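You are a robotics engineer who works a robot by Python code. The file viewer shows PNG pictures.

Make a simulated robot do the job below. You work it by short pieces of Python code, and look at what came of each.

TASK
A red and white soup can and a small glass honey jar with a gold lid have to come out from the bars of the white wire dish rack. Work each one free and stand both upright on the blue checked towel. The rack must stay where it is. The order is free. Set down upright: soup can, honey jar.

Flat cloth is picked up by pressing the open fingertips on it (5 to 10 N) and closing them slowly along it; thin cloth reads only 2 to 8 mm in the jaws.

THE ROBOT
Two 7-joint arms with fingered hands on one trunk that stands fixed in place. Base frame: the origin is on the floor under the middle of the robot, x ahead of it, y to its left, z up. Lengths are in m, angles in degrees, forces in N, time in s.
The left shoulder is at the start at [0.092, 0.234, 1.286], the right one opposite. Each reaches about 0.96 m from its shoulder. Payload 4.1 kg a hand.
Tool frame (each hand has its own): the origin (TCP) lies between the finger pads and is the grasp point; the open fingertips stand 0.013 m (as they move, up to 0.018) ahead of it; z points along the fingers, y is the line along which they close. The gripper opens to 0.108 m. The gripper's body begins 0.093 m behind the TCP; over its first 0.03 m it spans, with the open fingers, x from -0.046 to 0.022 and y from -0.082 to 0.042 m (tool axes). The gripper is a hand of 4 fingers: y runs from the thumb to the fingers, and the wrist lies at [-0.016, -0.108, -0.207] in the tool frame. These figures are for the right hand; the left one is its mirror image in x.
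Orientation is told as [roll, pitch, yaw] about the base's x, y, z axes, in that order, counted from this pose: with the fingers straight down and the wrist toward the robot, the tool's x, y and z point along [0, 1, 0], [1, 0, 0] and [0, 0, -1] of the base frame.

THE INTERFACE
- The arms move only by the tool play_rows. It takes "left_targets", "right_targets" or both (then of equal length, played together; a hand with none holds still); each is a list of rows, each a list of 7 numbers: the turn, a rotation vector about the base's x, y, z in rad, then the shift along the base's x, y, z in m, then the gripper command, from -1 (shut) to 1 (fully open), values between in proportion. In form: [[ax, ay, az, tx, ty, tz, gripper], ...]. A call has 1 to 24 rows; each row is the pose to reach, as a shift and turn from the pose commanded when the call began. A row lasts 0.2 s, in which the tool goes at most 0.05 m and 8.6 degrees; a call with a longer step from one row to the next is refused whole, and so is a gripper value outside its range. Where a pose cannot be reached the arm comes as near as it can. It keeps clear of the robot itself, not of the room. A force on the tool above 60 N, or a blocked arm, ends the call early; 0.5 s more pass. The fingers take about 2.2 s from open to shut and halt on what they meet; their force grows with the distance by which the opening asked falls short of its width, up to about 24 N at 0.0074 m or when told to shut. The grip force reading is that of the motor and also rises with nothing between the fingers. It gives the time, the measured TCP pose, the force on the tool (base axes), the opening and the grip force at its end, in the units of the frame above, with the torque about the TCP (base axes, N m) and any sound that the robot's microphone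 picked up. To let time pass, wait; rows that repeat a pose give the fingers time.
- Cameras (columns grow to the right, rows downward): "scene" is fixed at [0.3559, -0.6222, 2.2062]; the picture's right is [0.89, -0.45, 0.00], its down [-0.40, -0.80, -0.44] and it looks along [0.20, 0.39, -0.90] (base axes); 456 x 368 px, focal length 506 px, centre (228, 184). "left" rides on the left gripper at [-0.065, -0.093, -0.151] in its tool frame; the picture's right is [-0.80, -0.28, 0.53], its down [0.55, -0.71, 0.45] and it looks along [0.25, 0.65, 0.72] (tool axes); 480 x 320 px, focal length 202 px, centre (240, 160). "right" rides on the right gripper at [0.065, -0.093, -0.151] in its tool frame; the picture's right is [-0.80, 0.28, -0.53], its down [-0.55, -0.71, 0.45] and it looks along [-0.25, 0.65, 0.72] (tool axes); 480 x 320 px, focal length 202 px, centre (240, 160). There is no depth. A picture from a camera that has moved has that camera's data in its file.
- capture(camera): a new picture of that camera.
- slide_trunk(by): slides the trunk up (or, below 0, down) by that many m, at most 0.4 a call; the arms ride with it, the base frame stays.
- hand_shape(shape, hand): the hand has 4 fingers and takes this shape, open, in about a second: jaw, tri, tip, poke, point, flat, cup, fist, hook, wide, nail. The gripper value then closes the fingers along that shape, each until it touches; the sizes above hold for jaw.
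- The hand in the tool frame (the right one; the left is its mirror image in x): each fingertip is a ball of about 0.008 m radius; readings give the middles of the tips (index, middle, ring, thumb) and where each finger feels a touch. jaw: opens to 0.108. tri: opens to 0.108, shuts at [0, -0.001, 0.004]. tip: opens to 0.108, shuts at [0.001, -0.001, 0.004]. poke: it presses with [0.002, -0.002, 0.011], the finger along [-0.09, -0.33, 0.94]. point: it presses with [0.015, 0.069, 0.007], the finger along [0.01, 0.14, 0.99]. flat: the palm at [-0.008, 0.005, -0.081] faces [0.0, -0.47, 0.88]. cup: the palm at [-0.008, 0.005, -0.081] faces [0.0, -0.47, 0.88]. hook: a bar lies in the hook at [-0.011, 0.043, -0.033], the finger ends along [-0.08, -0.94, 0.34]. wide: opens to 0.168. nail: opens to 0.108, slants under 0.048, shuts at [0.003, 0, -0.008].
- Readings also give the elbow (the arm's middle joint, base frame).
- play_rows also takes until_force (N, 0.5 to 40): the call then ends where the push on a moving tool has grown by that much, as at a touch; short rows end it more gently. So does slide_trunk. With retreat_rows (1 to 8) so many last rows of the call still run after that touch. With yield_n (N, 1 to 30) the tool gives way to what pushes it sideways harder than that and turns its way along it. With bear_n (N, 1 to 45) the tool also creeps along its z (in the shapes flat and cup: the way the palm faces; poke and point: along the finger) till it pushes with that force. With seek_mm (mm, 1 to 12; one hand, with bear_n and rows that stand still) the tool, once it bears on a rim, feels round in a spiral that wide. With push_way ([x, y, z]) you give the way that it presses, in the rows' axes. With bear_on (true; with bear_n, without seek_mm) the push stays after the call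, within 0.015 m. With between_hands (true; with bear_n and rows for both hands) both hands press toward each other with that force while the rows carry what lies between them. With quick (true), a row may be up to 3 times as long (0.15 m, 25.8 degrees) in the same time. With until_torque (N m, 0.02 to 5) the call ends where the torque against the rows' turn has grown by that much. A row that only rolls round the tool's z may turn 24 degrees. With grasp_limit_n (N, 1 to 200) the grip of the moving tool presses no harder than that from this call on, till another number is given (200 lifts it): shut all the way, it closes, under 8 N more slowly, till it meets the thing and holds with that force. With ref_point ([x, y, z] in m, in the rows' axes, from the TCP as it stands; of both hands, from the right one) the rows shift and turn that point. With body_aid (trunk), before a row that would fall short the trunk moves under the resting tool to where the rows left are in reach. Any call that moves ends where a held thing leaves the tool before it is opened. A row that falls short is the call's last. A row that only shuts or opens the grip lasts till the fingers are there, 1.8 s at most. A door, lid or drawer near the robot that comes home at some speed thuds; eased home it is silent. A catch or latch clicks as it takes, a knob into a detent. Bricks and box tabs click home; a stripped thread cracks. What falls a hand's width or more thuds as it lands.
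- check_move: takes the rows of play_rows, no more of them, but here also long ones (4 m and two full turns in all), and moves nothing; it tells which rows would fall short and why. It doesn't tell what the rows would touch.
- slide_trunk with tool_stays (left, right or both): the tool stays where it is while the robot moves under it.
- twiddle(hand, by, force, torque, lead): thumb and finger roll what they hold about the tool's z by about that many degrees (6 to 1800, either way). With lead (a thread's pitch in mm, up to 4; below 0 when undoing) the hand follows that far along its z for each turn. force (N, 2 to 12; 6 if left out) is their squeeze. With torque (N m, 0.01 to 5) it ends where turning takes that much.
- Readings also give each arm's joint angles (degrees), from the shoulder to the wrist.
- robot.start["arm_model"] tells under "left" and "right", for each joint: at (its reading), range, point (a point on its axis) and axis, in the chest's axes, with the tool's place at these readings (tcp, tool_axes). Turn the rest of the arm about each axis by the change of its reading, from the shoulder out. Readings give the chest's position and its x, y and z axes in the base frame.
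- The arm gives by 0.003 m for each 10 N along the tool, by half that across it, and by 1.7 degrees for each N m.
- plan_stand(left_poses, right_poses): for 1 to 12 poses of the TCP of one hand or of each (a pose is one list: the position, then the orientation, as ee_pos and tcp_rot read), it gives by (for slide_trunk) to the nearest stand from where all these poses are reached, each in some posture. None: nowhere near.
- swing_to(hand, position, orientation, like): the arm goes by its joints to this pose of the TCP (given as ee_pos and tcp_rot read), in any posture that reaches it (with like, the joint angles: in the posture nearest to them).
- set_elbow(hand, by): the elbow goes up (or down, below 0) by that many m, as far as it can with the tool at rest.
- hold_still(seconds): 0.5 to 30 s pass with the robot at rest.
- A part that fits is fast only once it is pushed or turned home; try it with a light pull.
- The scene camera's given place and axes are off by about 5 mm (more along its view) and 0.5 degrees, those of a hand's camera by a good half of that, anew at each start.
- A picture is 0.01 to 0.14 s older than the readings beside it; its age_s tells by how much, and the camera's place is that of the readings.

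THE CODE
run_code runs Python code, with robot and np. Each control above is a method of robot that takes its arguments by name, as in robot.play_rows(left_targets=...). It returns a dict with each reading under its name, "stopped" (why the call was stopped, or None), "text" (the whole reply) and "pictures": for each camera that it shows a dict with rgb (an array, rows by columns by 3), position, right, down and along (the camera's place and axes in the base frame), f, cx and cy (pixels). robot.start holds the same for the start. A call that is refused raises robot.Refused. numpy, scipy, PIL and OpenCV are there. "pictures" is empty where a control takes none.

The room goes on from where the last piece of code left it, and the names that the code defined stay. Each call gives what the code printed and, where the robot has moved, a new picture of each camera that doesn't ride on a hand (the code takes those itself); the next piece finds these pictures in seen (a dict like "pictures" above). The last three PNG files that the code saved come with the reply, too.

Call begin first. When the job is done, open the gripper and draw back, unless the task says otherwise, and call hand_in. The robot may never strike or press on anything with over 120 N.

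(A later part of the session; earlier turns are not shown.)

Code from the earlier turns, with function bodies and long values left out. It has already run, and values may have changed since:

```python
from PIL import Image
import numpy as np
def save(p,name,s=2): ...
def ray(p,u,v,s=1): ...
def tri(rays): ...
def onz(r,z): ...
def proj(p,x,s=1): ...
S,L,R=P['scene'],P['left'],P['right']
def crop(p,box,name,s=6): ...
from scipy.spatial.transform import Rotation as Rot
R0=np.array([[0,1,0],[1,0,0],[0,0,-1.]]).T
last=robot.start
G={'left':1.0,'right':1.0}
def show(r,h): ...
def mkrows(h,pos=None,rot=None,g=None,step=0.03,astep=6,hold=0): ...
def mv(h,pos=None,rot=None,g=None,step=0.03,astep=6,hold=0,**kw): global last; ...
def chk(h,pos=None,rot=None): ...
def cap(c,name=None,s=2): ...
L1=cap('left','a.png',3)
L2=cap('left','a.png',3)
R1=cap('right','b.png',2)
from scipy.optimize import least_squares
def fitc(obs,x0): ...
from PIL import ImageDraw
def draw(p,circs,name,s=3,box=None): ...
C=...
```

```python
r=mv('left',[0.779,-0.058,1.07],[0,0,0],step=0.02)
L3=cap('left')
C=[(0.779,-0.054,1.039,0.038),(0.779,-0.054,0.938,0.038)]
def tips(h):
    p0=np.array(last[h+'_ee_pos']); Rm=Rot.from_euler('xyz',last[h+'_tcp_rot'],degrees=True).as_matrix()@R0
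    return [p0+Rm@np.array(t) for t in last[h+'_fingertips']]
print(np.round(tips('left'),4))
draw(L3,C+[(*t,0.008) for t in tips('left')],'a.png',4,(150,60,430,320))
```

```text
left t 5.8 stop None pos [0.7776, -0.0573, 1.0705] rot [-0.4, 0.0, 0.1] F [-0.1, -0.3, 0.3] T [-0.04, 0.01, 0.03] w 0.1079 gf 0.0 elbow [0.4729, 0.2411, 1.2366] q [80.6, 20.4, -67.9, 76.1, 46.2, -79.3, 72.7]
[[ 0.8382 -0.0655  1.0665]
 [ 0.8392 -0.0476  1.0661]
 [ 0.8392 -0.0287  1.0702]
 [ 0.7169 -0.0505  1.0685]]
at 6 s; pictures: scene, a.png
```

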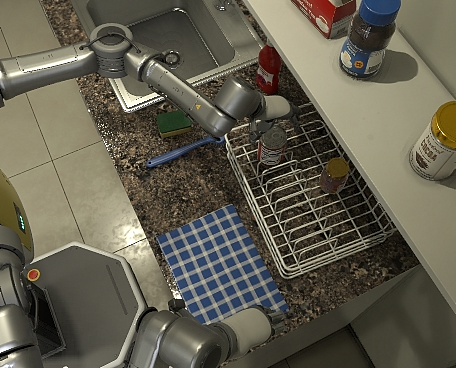

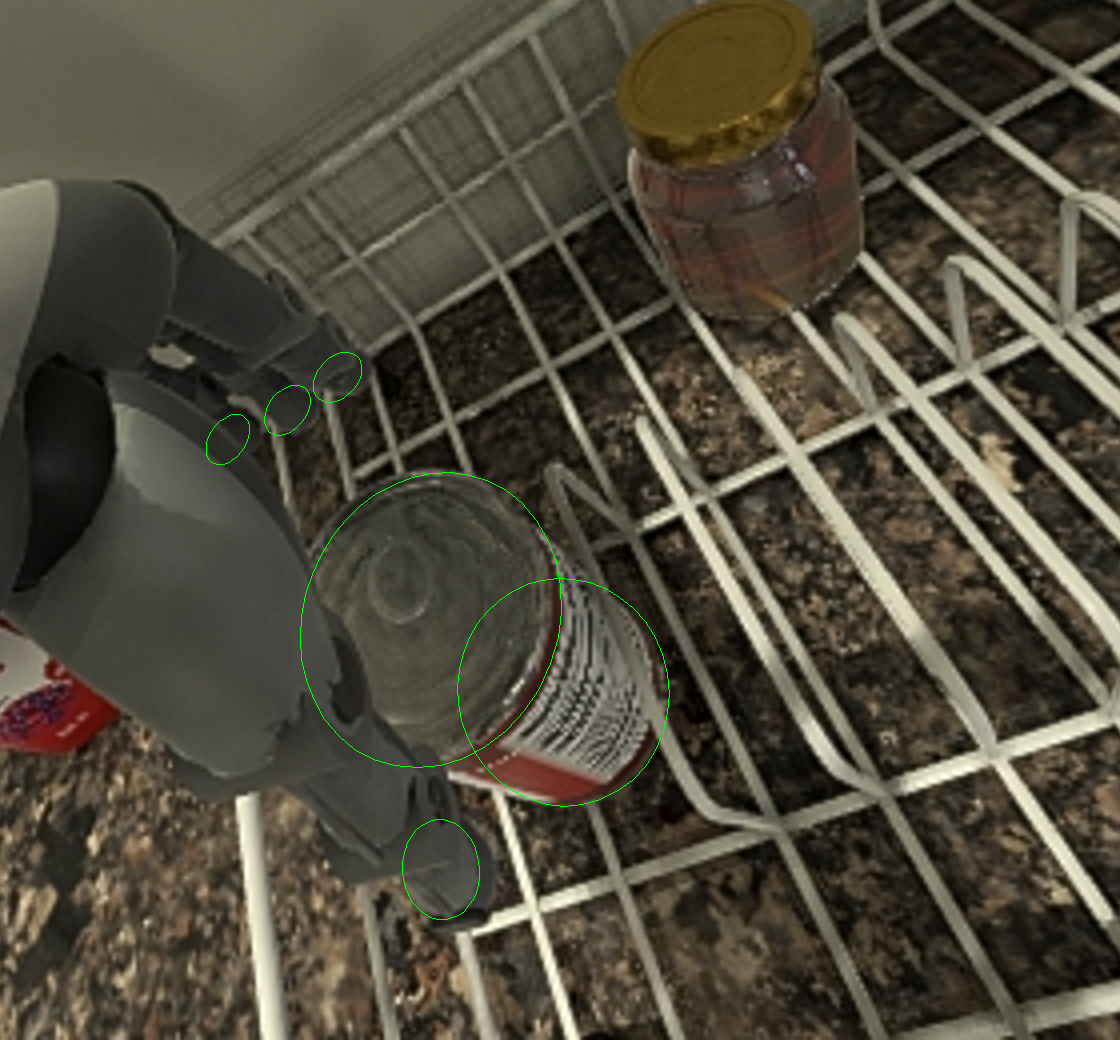

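```python
r=mv('left',[0.7805,-0.0575,1.016],[0,0,0],step=0.01,until_force=4)
print(r['text'])
L4=cap('left')
draw(L4,C+[(*t,0.008) for t in tips('left')],'a.png',4,(150,60,430,320))
```

```text
left t 8.4 stop None pos [0.7835, -0.0566, 1.0156] rot [0.1, 0.1, 0.0] F [-0.4, 0.3, 0.5] T [0.02, 0.0, 0.04] w 0.1079 gf 0.2 elbow [0.4665, 0.2365, 1.2076] q [77.6, 18.7, -71.1, 73.0, 43.5, -74.9, 73.6]
clock: 8.4
left_ee_pos: [0.7835, -0.0566, 1.0156]
left_tcp_rot: [0.1, 0.1, 0.0]
left_wrist_force: [-0.4, 0.3, 0.5]
left_ft_torque: [0.02, 0.0, 0.04]
left_grip_width: 0.1079
left_gripper_force: 0.2
left_shape: jaw
left_fingertips: [[-0.0083, 0.0606, 0.0041], [0.0096, 0.0616, 0.0043], [0.0285, 0.0616, 0.0001], [0.0069, -0.0607, 0.002]]
left_joint angles: [77.6, 18.7, -71.1, 73.0, 43.5, -74.9, 73.6]
left_elbow: [0.4665, 0.2365, 1.2076]
right_ee_pos: [0.4693, -0.4851, 1.1766]
right_tcp_rot: [0.1, 0.0, 0.1]
right_wrist_force: [-0.6, -0.8, 0.1]
right_ft_torque: [0.02, 0.0, -0.01]
right_grip_width: 0.1077
right_gripper_force: 0.0
right_shape: jaw
right_fingertips: [[0.0091, 0.0613, 0.0042], [-0.0101, 0.0617, 0.0038], [-0.0278, 0.0622, 0.0], [-0.0072, -0.0605, 0.0014]]
right_joint angles: [-7.8, 82.8, 31.3, 133.2, 78.2, -82.9, 37.6]
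right_elbow: [0.0749, -0.6198, 1.2346]
left joints allow a turn about the tool's z of: [80.0, -50.0]
trunk travel left (down, up): [-0.775, 0.165]
chest position: [0.0055, -0.0019, 1.267]
chest axes: [[1.0, 0.0, -0.0038], [0.0, 1.0, 0.0022], [0.0038, -0.0022, 1.0]]
at 8 s; pictures: scene, a.png
```

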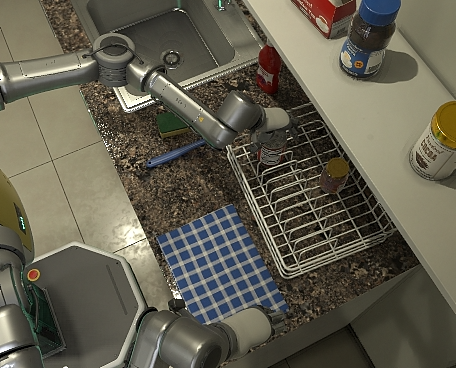

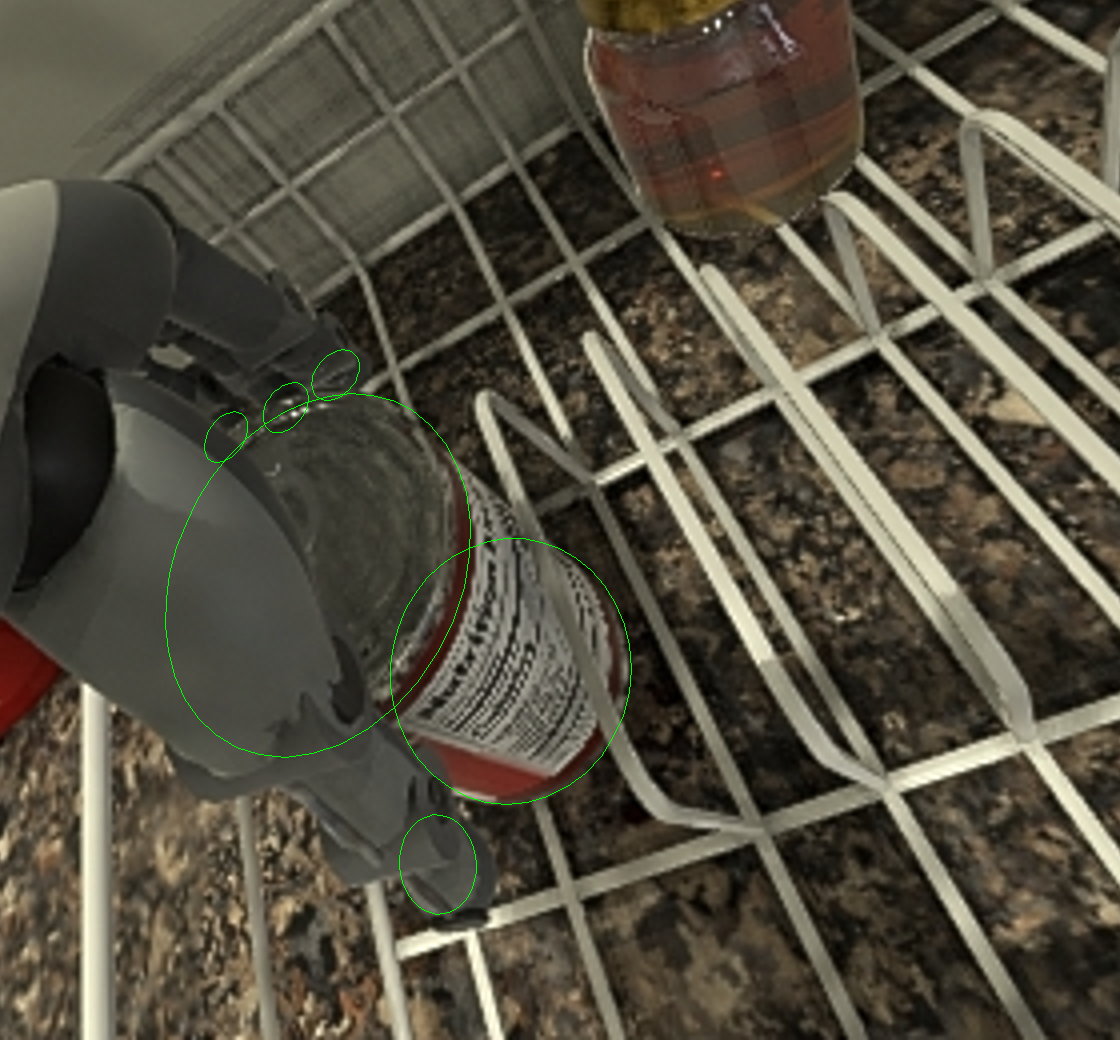

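```python
def rel(h,d=(0,0,0),g=None,n=1,hold=0,rv=(0,0,0),**kw):
    global last
    gg=G[h] if g is None else g
    rows=[[*[float(a)*(i+1)/n for a in rv],*[float(a)*(i+1)/n for a in d],float(gg)] for i in range(n)]
    rows+= [rows[-1]]*hold
    last=robot.play_rows(**{h+'_targets':rows},**kw); G[h]=gg
    show(last,h); return last
rel('left',(-0.003,0,-0.002))
rel('left',g=0.65)
r=rel('left',g=-1,hold=2)
print(r['text'])
L5=cap('left')
draw(L5,C+[(*t,0.008) for t in tips('left')],'a.png',4,(150,60,430,320))
```

```text
left t 9.0 stop None pos [0.7791, -0.058, 1.0137] rot [0.1, 0.1, 0.1] F [0.1, 0.2, 0.6] T [-0.02, 0.01, -0.01] w 0.1079 gf 0.1 elbow [0.4685, 0.2365, 1.2086] q [77.3, 18.8, -71.2, 73.6, 43.1, -75.1, 74.0]
left t 9.9 stop None pos [0.7785, -0.0578, 1.0136] rot [0.1, 0.1, 0.0] F [0.4, 0.7, 0.1] T [0.0, 0.01, -0.05] w 0.0892 gf 0.1 elbow [0.4685, 0.2365, 1.2086] q [77.2, 18.8, -71.2, 73.7, 43.1, -75.1, 74.1]
left t 11.6 stop None pos [0.7784, -0.0579, 1.0134] rot [0.1, 0.2, 0.0] F [-1.1, -0.1, -0.7] T [0.03, 0.02, -0.04] w 0.0629 gf 23.6 elbow [0.4685, 0.2365, 1.2086] q [77.2, 18.8, -71.2, 73.7, 43.1, -75.1, 74.1]
clock: 11.6
left_ee_pos: [0.7784, -0.0579, 1.0134]
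left_tcp_rot: [0.1, 0.2, 0.0]
left_wrist_force: [-1.1, -0.1, -0.7]
left_mean force: [-0.09, -0.12, 0.06]
left_ft_torque: [0.03, 0.02, -0.04]
left_grip_width: 0.0629
left_gripper_force: 23.6
left_shape: jaw
left_fingertips: [[-0.0086, 0.0397, 0.0046], [0.0105, 0.0439, 0.0045], [0.0277, 0.0384, 0.0001], [0.0041, -0.0409, 0.0027]]
left_touch: [[-0.0072, 0.0363, 0.0038], [0.01, 0.0393, 0.0044], [0.0248, 0.0344, -0.0006], [0.0046, -0.0346, 0.0034]]
left_joint angles: [77.2, 18.8, -71.2, 73.7, 43.1, -75.1, 74.1]
left_elbow: [0.4685, 0.2365, 1.2086]
right_ee_pos: [0.4692, -0.4853, 1.1765]
right_tcp_rot: [0.1, 0.0, 0.1]
right_wrist_force: [0.7, -0.5, -0.5]
right_mean force: [0.02, -0.06, -0.03]
right_ft_torque: [0.01, 0.01, 0.01]
right_grip_width: 0.1077
right_gripper_force: 0.1
right_shape: jaw
right_fingertips: [[0.0091, 0.0613, 0.0042], [-0.0101, 0.0617, 0.0038], [-0.0278, 0.0622, 0.0], [-0.0072, -0.0605, 0.0014]]
right_joint angles: [-7.8, 82.8, 31.2, 133.2, 78.1, -82.9, 37.6]
right_elbow: [0.0749, -0.6198, 1.2346]
left joints allow a turn about the tool's z of: [90.0, -60.0]
trunk travel left (down, up): [-0.775, 0.165]
chest position: [0.0053, -0.0021, 1.267]
chest axes: [[1.0, 0.0, -0.0036], [0.0, 1.0, 0.0023], [0.0036, -0.0023, 1.0]]
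at 12 s; pictures: scene, a.png
```

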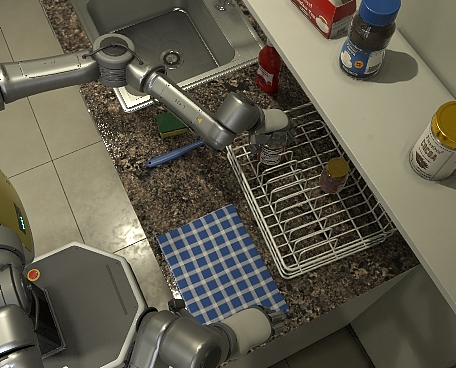

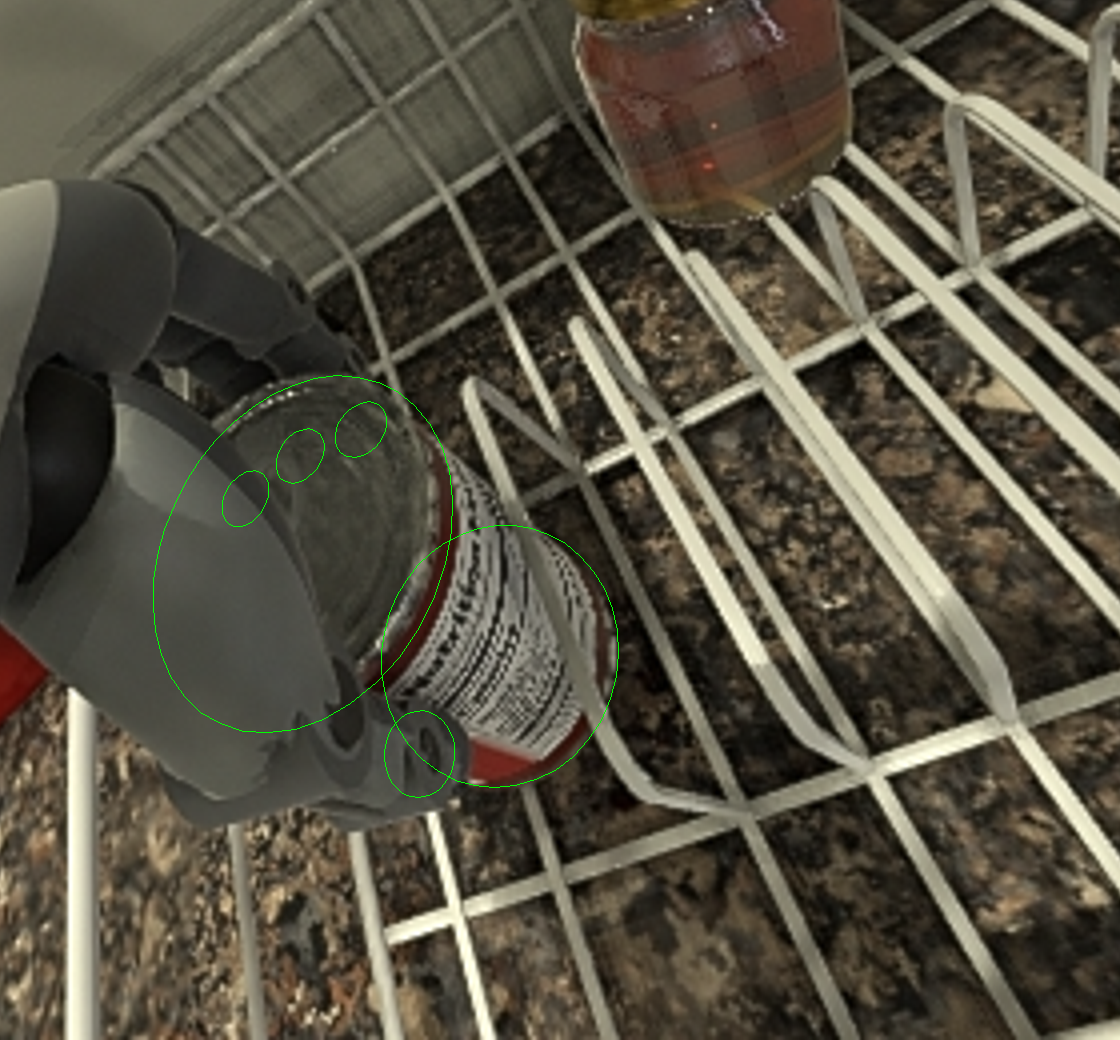

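```python
r=rel('left',(0,0,0.02),n=5,hold=3,until_force=10)
print(r.get('left_mean force'),r['left_touch'])
L6=cap('left','a.png',3)
```

```text
left t 13.7 stop None pos [0.779, -0.0575, 1.0329] rot [0.0, 0.2, 0.0] F [0.3, -0.2, -4.4] T [-0.06, -0.01, -0.04] w 0.0634 gf 23.9 elbow [0.4702, 0.2401, 1.2171] q [78.5, 19.5, -69.9, 74.8, 44.2, -76.9, 73.5]
[0.14, 0.07, -4.44] [[-0.0066, 0.0364, 0.0039], [0.0104, 0.0383, 0.0044], [0.0252, 0.034, -0.0001], [0.0051, -0.0355, 0.0029]]
at 14 s; pictures: scene, a.png
```

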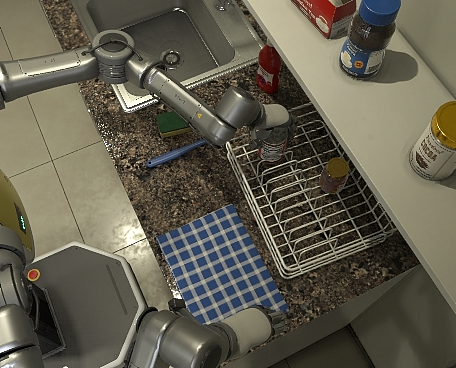

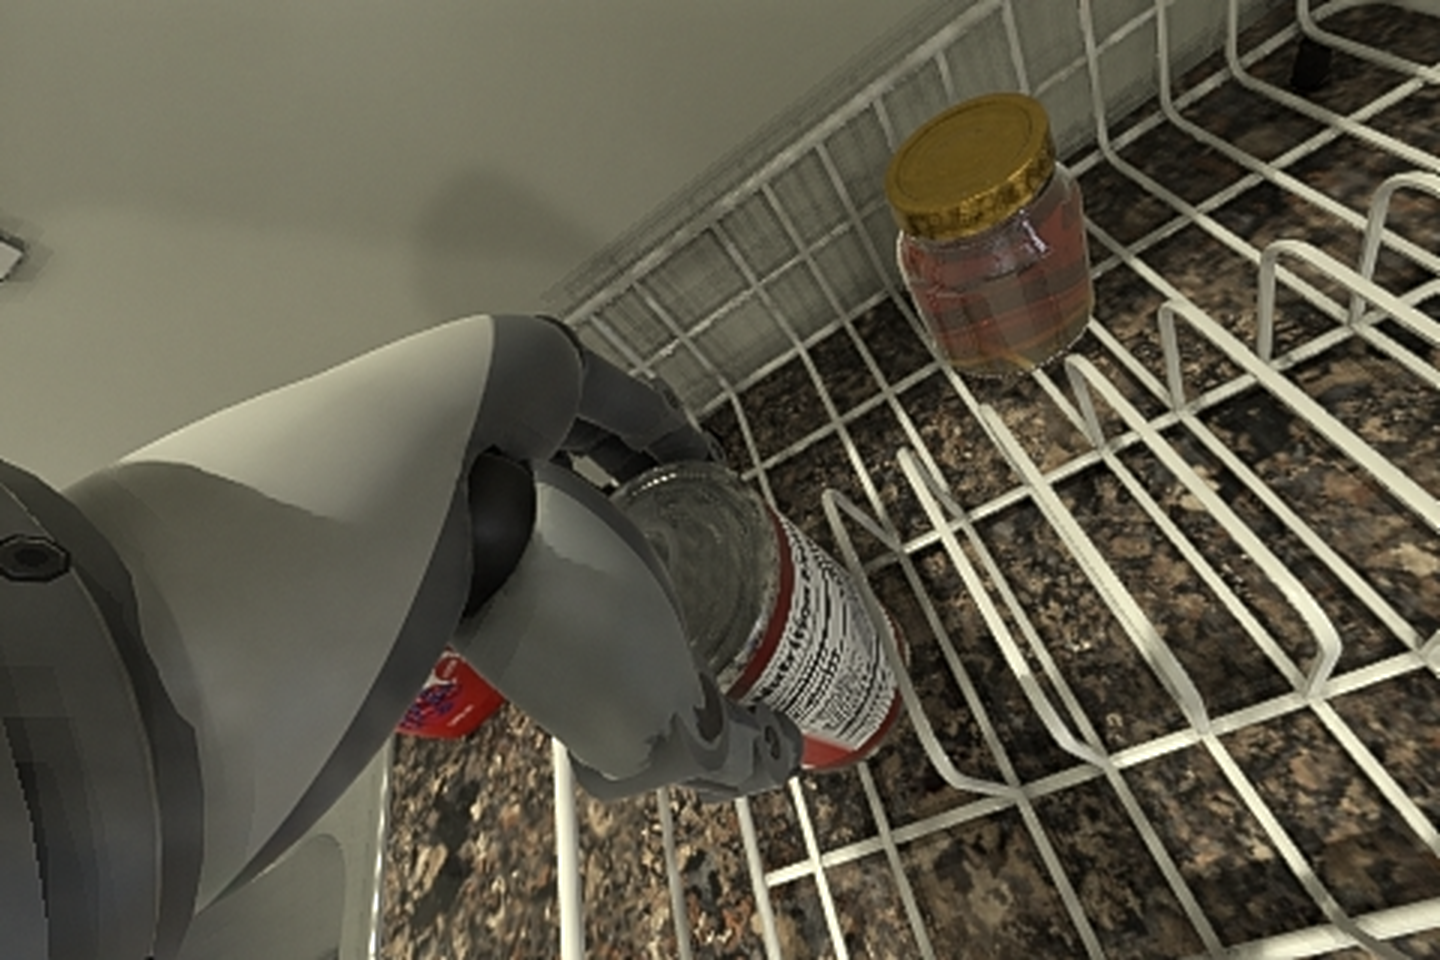

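```python
r=rel('left',(0,0.002,0.055),n=6,until_force=6)
if r['stopped'] is None:
    r=mv('left',[0.75,-0.056,1.145],step=0.012,hold=2,until_force=6)
print(r.get('left_mean force'),r['left_touch'])
for uv in [(697,614),(472,712),(866,925)]: print(onz(ray(S,*uv,3),0.92))
for uv in [(66,165),(364,345),(236,572)]: print(onz(ray(R,*uv,2),0.92))
chk('left',[0.52,-0.21,1.145],[0,0,-30])
print(robot.plan_stand(left_poses=[[0.52,-0.21,1.0,0,0,-30]])['text'])
L7=cap('left','a.png',2)
```

```text
left t 16.4 stop None pos [0.7791, -0.0556, 1.0896] rot [0.0, 0.2, 0.1] F [-0.1, 0.0, -3.8] T [-0.05, -0.02, -0.01] w 0.0634 gf 24.3 elbow [0.4723, 0.2417, 1.2464] q [82.0, 21.1, -67.2, 76.5, 47.6, -80.6, 72.0]
left t 19.8 stop None pos [0.7509, -0.0552, 1.1431] rot [0.0, 0.2, 0.1] F [0.3, -0.5, -5.4] T [0.01, 0.05, 0.01] w 0.0629 gf 24.2 elbow [0.4758, 0.2541, 1.2775] q [85.4, 24.0, -64.6, 83.7, 51.0, -87.2, 74.1]
[-0.01, -0.18, -4.04] [[-0.0058, 0.0359, 0.0046], [0.0087, 0.0387, 0.0035], [0.0248, 0.0342, -0.0005], [0.0053, -0.0354, 0.0029]]
[ 0.6222 -0.1229  0.92  ]
[ 0.3982 -0.1173  0.92  ]
[ 0.6193 -0.4419  0.92  ]
[ 0.6114 -0.1292  0.92  ]
[ 0.6144 -0.4448  0.92  ]
[ 0.3883 -0.4543  0.92  ]
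every row is in reach
left fingertips at the last pose, as now bent (base frame): [[0.549, -0.238, 1.143], [0.562, -0.224, 1.143], [0.566, -0.207, 1.147], [0.486, -0.186, 1.143]]
by: 0.0
at 20 s; pictures: scene, a.png
```

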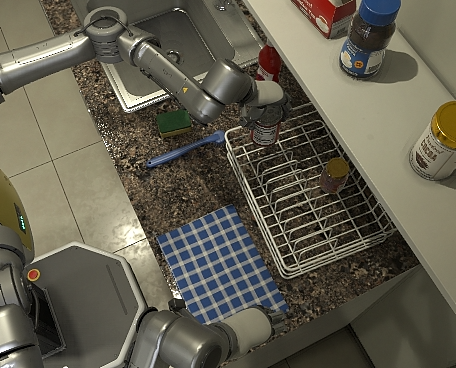

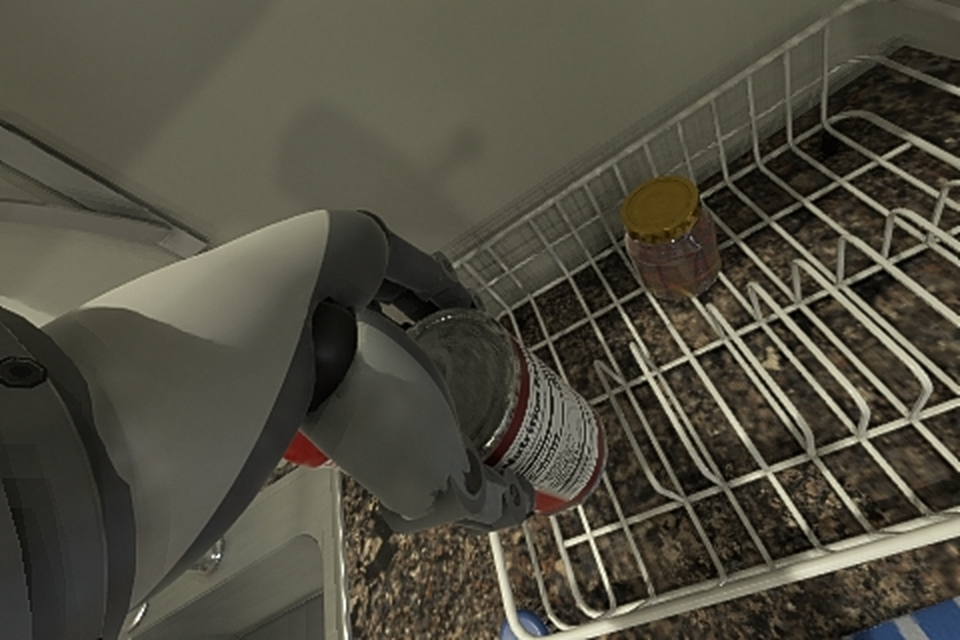

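```python
r=mv('left',[0.70,-0.07,1.16],step=0.015)
r=mv('left',[0.51,-0.22,1.15],[0,0,-30],step=0.018,astep=3)
if r['stopped'] is None:
    r=mv('left',[0.51,-0.22,1.04],[0,0,-30],step=0.015,hold=2)
print(r.get('left_mean force'),r['left_touch'])
L8=cap('left','a.png',2); R2=cap('right','b.png',2)
```

```text
left t 21.1 stop None pos [0.6995, -0.0721, 1.1617] rot [0.0, 0.1, 0.1] F [-0.6, -0.5, -4.3] T [-0.06, 0.0, -0.03] w 0.0629 gf 23.6 elbow [0.4753, 0.2602, 1.2777] q [85.4, 24.5, -62.8, 93.7, 51.3, -94.6, 80.4]
left t 24.4 stop None pos [0.5086, -0.219, 1.151] rot [0.2, 0.4, -30.1] F [-0.2, 0.1, -3.6] T [-0.03, 0.05, 0.01] w 0.063 gf 24.2 elbow [0.4721, 0.1788, 1.2698] q [87.7, 12.7, -64.4, 110.4, 53.0, -93.7, 79.1]
left t 26.9 stop None pos [0.5105, -0.2188, 1.0377] rot [-0.3, -0.4, -30.2] F [-0.3, 0.3, -4.5] T [-0.07, 0.05, -0.03] w 0.063 gf 24.3 elbow [0.4614, 0.1926, 1.1993] q [78.3, 11.8, -75.3, 109.8, 40.2, -86.5, 81.7]
[0.08, 0.04, -4.98] [[-0.0065, 0.0358, 0.004], [0.0097, 0.0393, 0.0039], [0.0257, 0.0349, 0.0], [0.0049, -0.0342, 0.0026]]
at 27 s; pictures: scene, a.png, b.png
```

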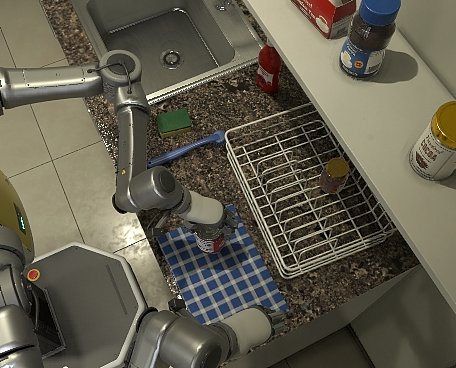

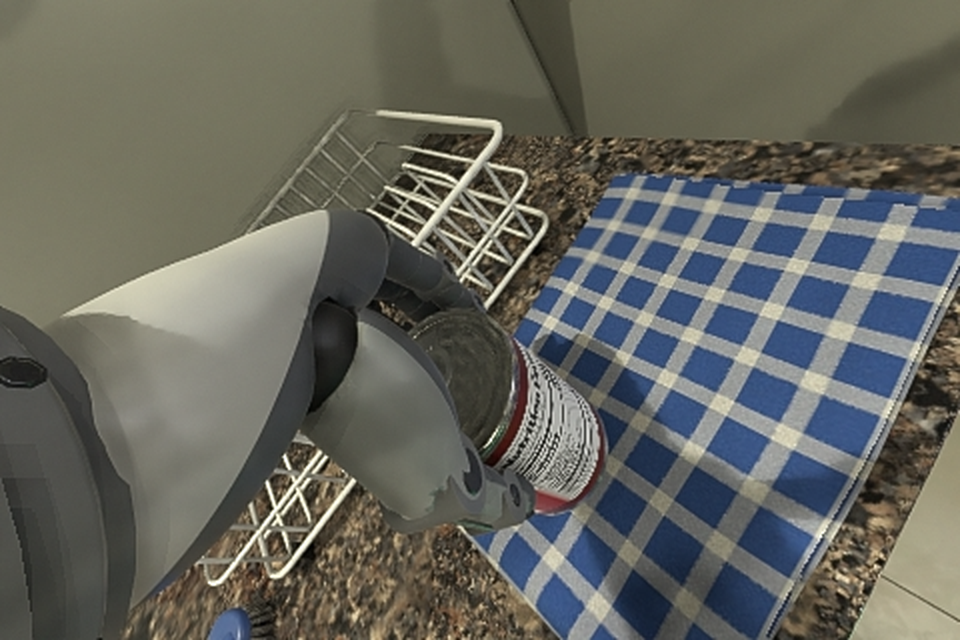

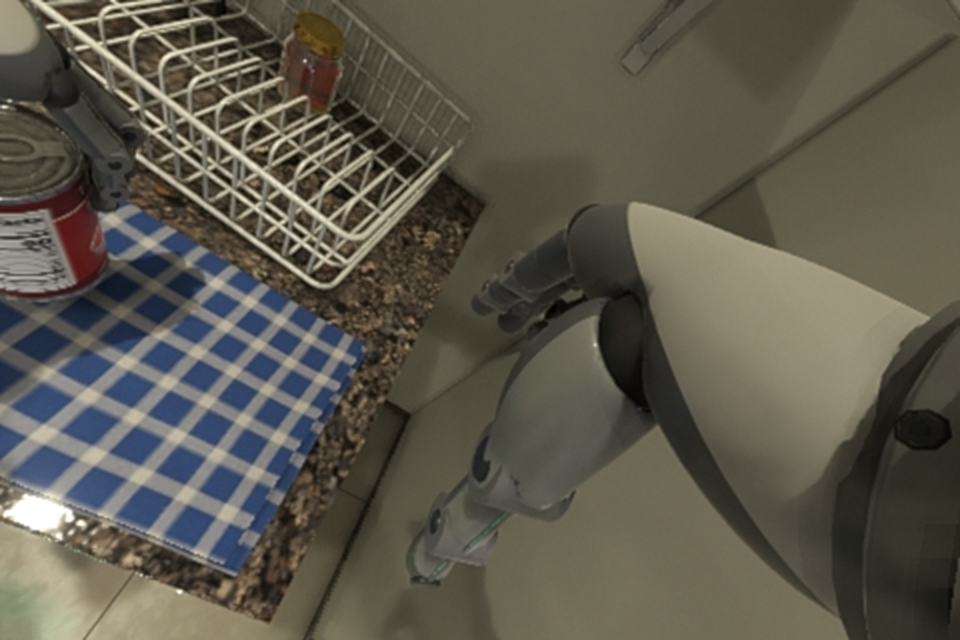

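```python
r=rel('left',(0,0,-0.025),n=4,until_force=4)
if r['stopped'] is None:
    r=rel('left',(0,0,-0.036),n=18,until_force=4)
r=robot.hold_still(seconds=0.6); last=r; show(r,'left'); print(r.get('left_mean force'),r['left_touch'])
L9=cap('left','a.png',2); R3=cap('right','b.png',2)
```

```text
left t 28.4 stop None pos [0.5107, -0.2186, 1.0136] rot [-0.3, -0.4, -30.2] F [-0.2, 0.2, -5.0] T [-0.03, 0.01, -0.05] w 0.063 gf 23.4 elbow [0.458, 0.1923, 1.1862] q [76.7, 11.4, -77.7, 108.7, 37.9, -84.7, 82.2]
left t 31.5 stop stopped in row 13 (left hand): the force on the tool changed by as much as was asked; the commanded pose now lies on the row's line, as far along as the tool got pos [0.5104, -0.2188, 0.9947] rot [-0.3, -0.3, -30.1] F [0.3, 0.1, -3.1] T [-0.01, 0.02, -0.02] w 0.063 gf 24.1 elbow [0.4588, 0.1939, 1.1718] q [75.0, 10.8, -79.3, 107.4, 35.8, -83.4, 82.2]
left t 32.1 stop None pos [0.5101, -0.2186, 0.9947] rot [-0.2, -0.5, -30.2] F [0.3, -0.9, -2.1] T [-0.04, 0.03, -0.03] w 0.063 gf 24.2 elbow [0.4588, 0.1939, 1.1718] q [74.9, 10.9, -79.4, 107.6, 35.7, -83.5, 82.2]
[0.24, -0.5, -2.7] [[-0.007, 0.0356, 0.0042], [0.0088, 0.039, 0.004], [0.0245, 0.0353, 0.0006], [0.0053, -0.0349, 0.0028]]
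at 32 s; pictures: scene, a.png, b.png
```

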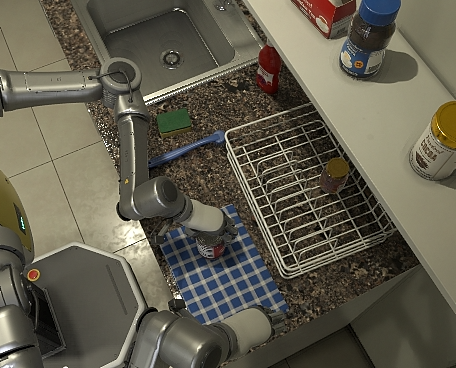

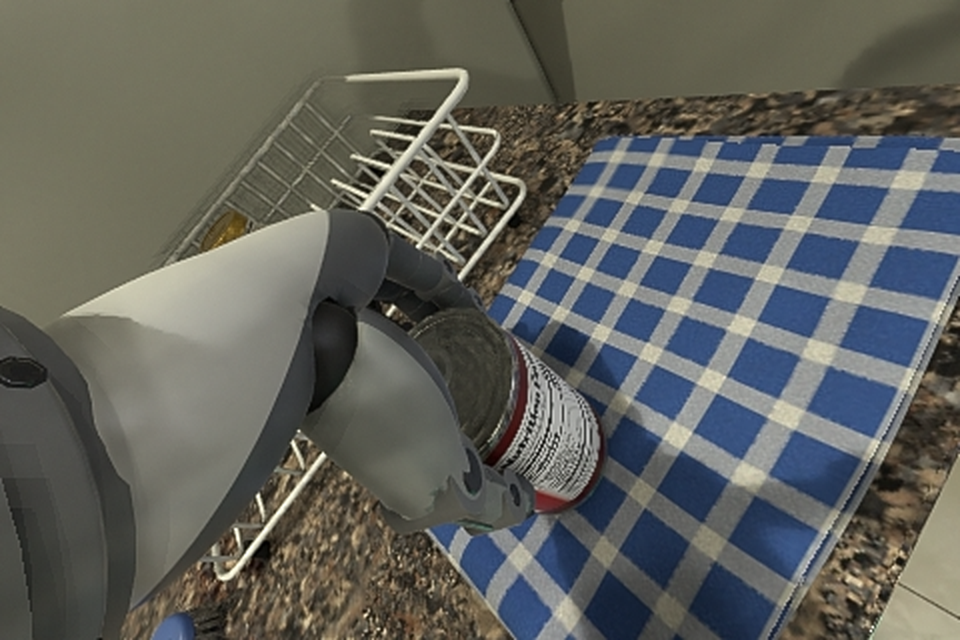

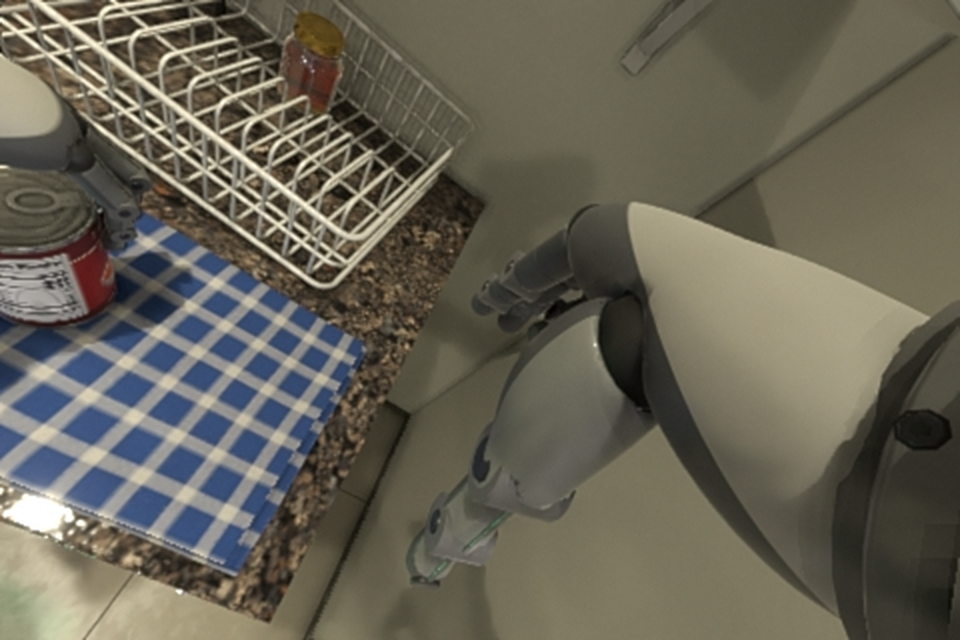

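```python
for i in range(3):
    r=rel('left',(0,0,-0.001),n=1,hold=3)
    f=r.get('left_mean force'); print(f)
    if f[2]>-0.5: break
```

```text
left t 33.4 stop None pos [0.5102, -0.2189, 0.9942] rot [-0.2, -0.3, -30.3] F [-0.6, -1.6, -0.9] T [0.05, 0.03, -0.01] w 0.063 gf 24.4 elbow [0.4538, 0.1926, 1.1728] q [74.9, 10.8, -79.4, 107.3, 35.7, -83.4, 82.1]
[0.09, -0.5, -0.62]
left t 34.8 stop None pos [0.509, -0.2195, 0.9925] rot [-0.2, -0.4, -30.3] F [1.1, -1.5, 2.1] T [0.03, -0.03, -0.03] w 0.063 gf 23.5 elbow [0.4549, 0.1896, 1.1716] q [74.8, 10.8, -79.5, 107.5, 35.5, -83.4, 82.2]
[0.29, -1.68, 1.92]
at 35 s; pictures: scene
```

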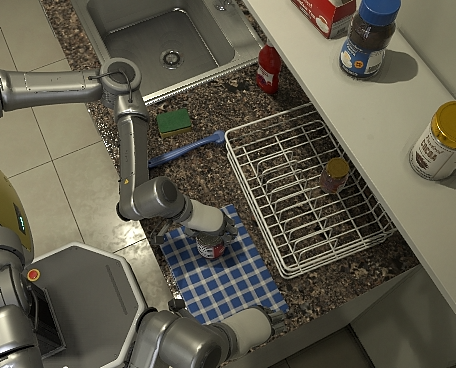

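```python
r=rel('left',g=0.5,hold=1)
r=rel('left',g=1.0,hold=1)
print(r.get('left_touch'))
r=rel('left',(0,0,0.07),n=7,until_force=4)
L10=cap('left','a.png',2)
if r['stopped'] is None:
    r=mv('left',[0.51,-0.20,1.16],step=0.025)
    r=mv('left',[0.52,0.12,1.20],[0,0,-20],step=0.03)
L11=cap('left','b.png',2)
S1=cap('scene','c.png',3)
```

```text
left t 37.8 stop None pos [0.5102, -0.2203, 0.9945] rot [-0.2, -0.3, -30.3] F [-0.6, -1.0, -0.3] T [0.01, 0.0, 0.03] w 0.0812 gf 0.0 elbow [0.4549, 0.1896, 1.1716] q [74.8, 10.8, -79.3, 107.4, 35.6, -83.4, 82.1]
left t 43.2 stop None pos [0.5102, -0.2203, 0.9945] rot [-0.2, -0.3, -30.3] F [0.0, 0.9, -0.2] T [0.01, -0.02, 0.04] w 0.104 gf 0.1 elbow [0.4549, 0.1896, 1.1716] q [74.8, 10.8, -79.3, 107.4, 35.7, -83.4, 82.1]
None
left t 46.7 stop None pos [0.5113, -0.2198, 1.0619] rot [-0.2, -0.3, -30.3] F [-0.4, 0.7, 0.1] T [-0.01, 0.0, -0.05] w 0.104 gf 0.0 elbow [0.4656, 0.1877, 1.2099] q [79.6, 11.7, -72.6, 110.1, 42.3, -88.5, 80.6]
left t 48.1 stop None pos [0.5089, -0.2016, 1.1608] rot [-0.3, -0.3, -30.3] F [-0.1, -0.7, 0.2] T [0.02, 0.01, 0.0] w 0.104 gf 0.1 elbow [0.474, 0.1981, 1.2702] q [86.7, 15.2, -62.9, 113.7, 53.0, -94.6, 79.0]
left t 51.4 stop None pos [0.5209, 0.1229, 1.1987] rot [-0.1, 0.0, -20.0] F [0.8, 0.3, 0.7] T [-0.01, 0.01, 0.01] w 0.104 gf 0.0 elbow [0.3786, 0.4933, 1.2762] q [70.3, 59.9, -42.0, 141.6, 70.2, -94.6, 70.7]
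at 51 s; pictures: scene, a.png, b.png, c.png
```

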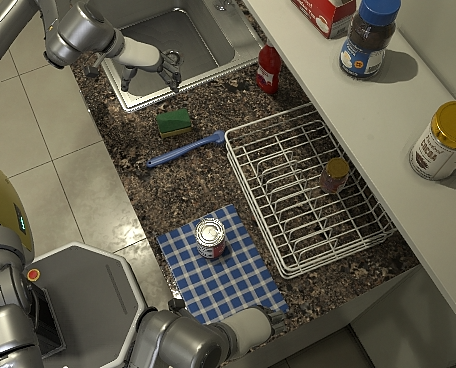

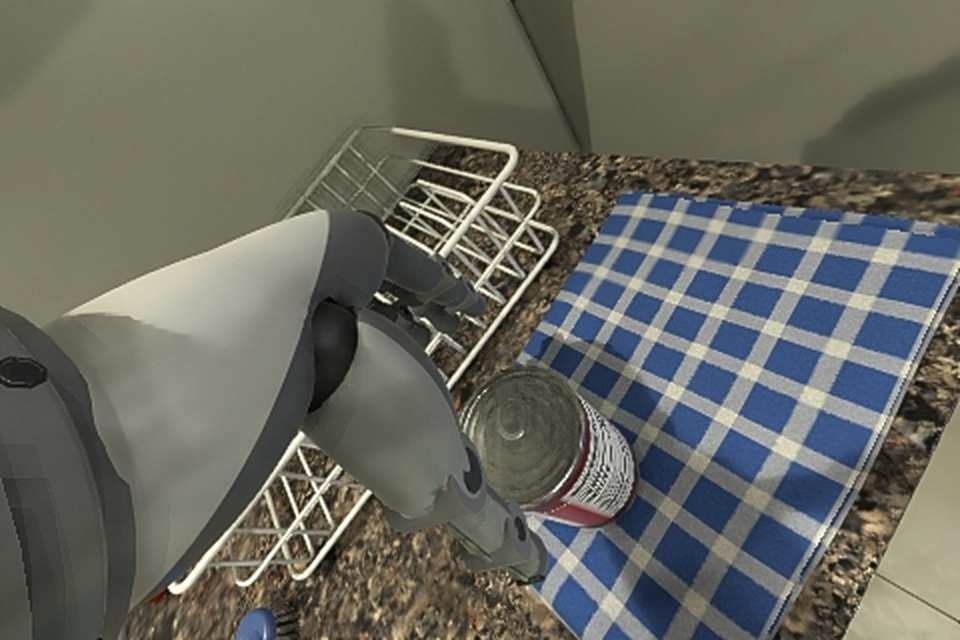

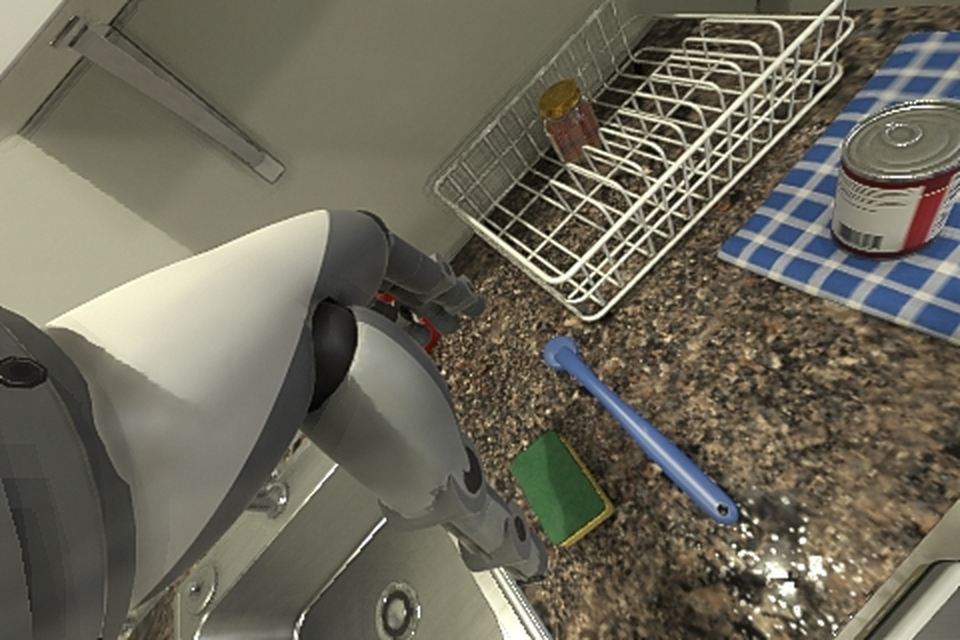

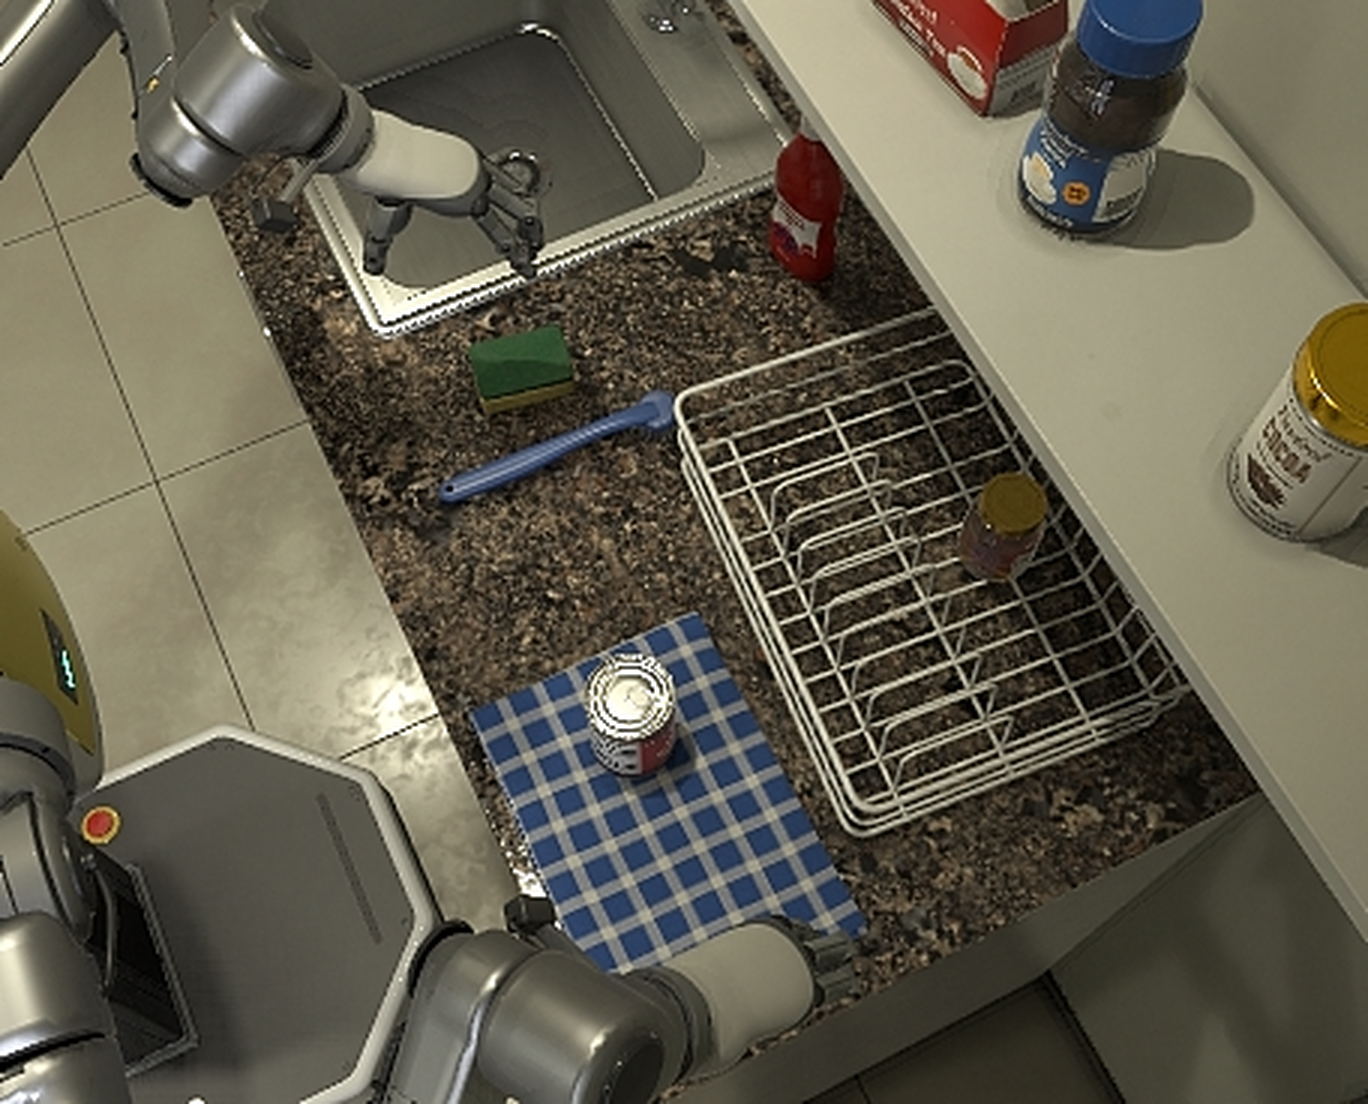

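```python
chk('right',[0.72,-0.21,1.11],[0,0,0])
r=mv('right',[0.72,-0.21,1.11],[0,0,0],step=0.025)
R4=cap('right','a.png',3)
chk('right',[0.88,-0.2,1.07],[0,0,0])
chk('right',[0.88,-0.2,1.0],[0,0,0])
r=mv('left',[0.58,0.14,1.17],[0,-35,-50],step=0.025)
L12=cap('left','b.png',3)
```

```text
every row is in reach
right fingertips at the last pose, as now bent (base frame): [[0.78, -0.2, 1.107], [0.781, -0.219, 1.107], [0.781, -0.237, 1.111], [0.658, -0.216, 1.109]]
right t 55.1 stop None pos [0.7189, -0.2075, 1.1096] rot [0.0, 0.1, 0.1] F [-0.3, -0.5, -0.4] T [0.03, 0.01, -0.03] w 0.1077 gf 0.2 elbow [0.3915, -0.4549, 1.1877] q [60.4, 49.4, -44.0, 107.1, 48.0, -89.2, 58.0]
every row is in reach
right fingertips at the last pose, as now bent (base frame): [[0.941, -0.193, 1.067], [0.942, -0.212, 1.067], [0.942, -0.23, 1.071], [0.819, -0.208, 1.069]]
every row is in reach
right fingertips at the last pose, as now bent (base frame): [[0.941, -0.193, 0.997], [0.942, -0.212, 0.997], [0.942, -0.23, 1.001], [0.819, -0.208, 0.999]]
left t 57.9 stop None pos [0.58, 0.1392, 1.1709] rot [0.0, -35.0, -49.6] F [-0.3, -0.8, 0.3] T [0.03, -0.02, 0.03] w 0.104 gf 0.1 elbow [0.2584, 0.5634, 1.1601] q [35.9, 66.3, -29.9, 137.1, 52.5, -38.8, 30.4]
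at 58 s; pictures: scene, a.png, b.png
```

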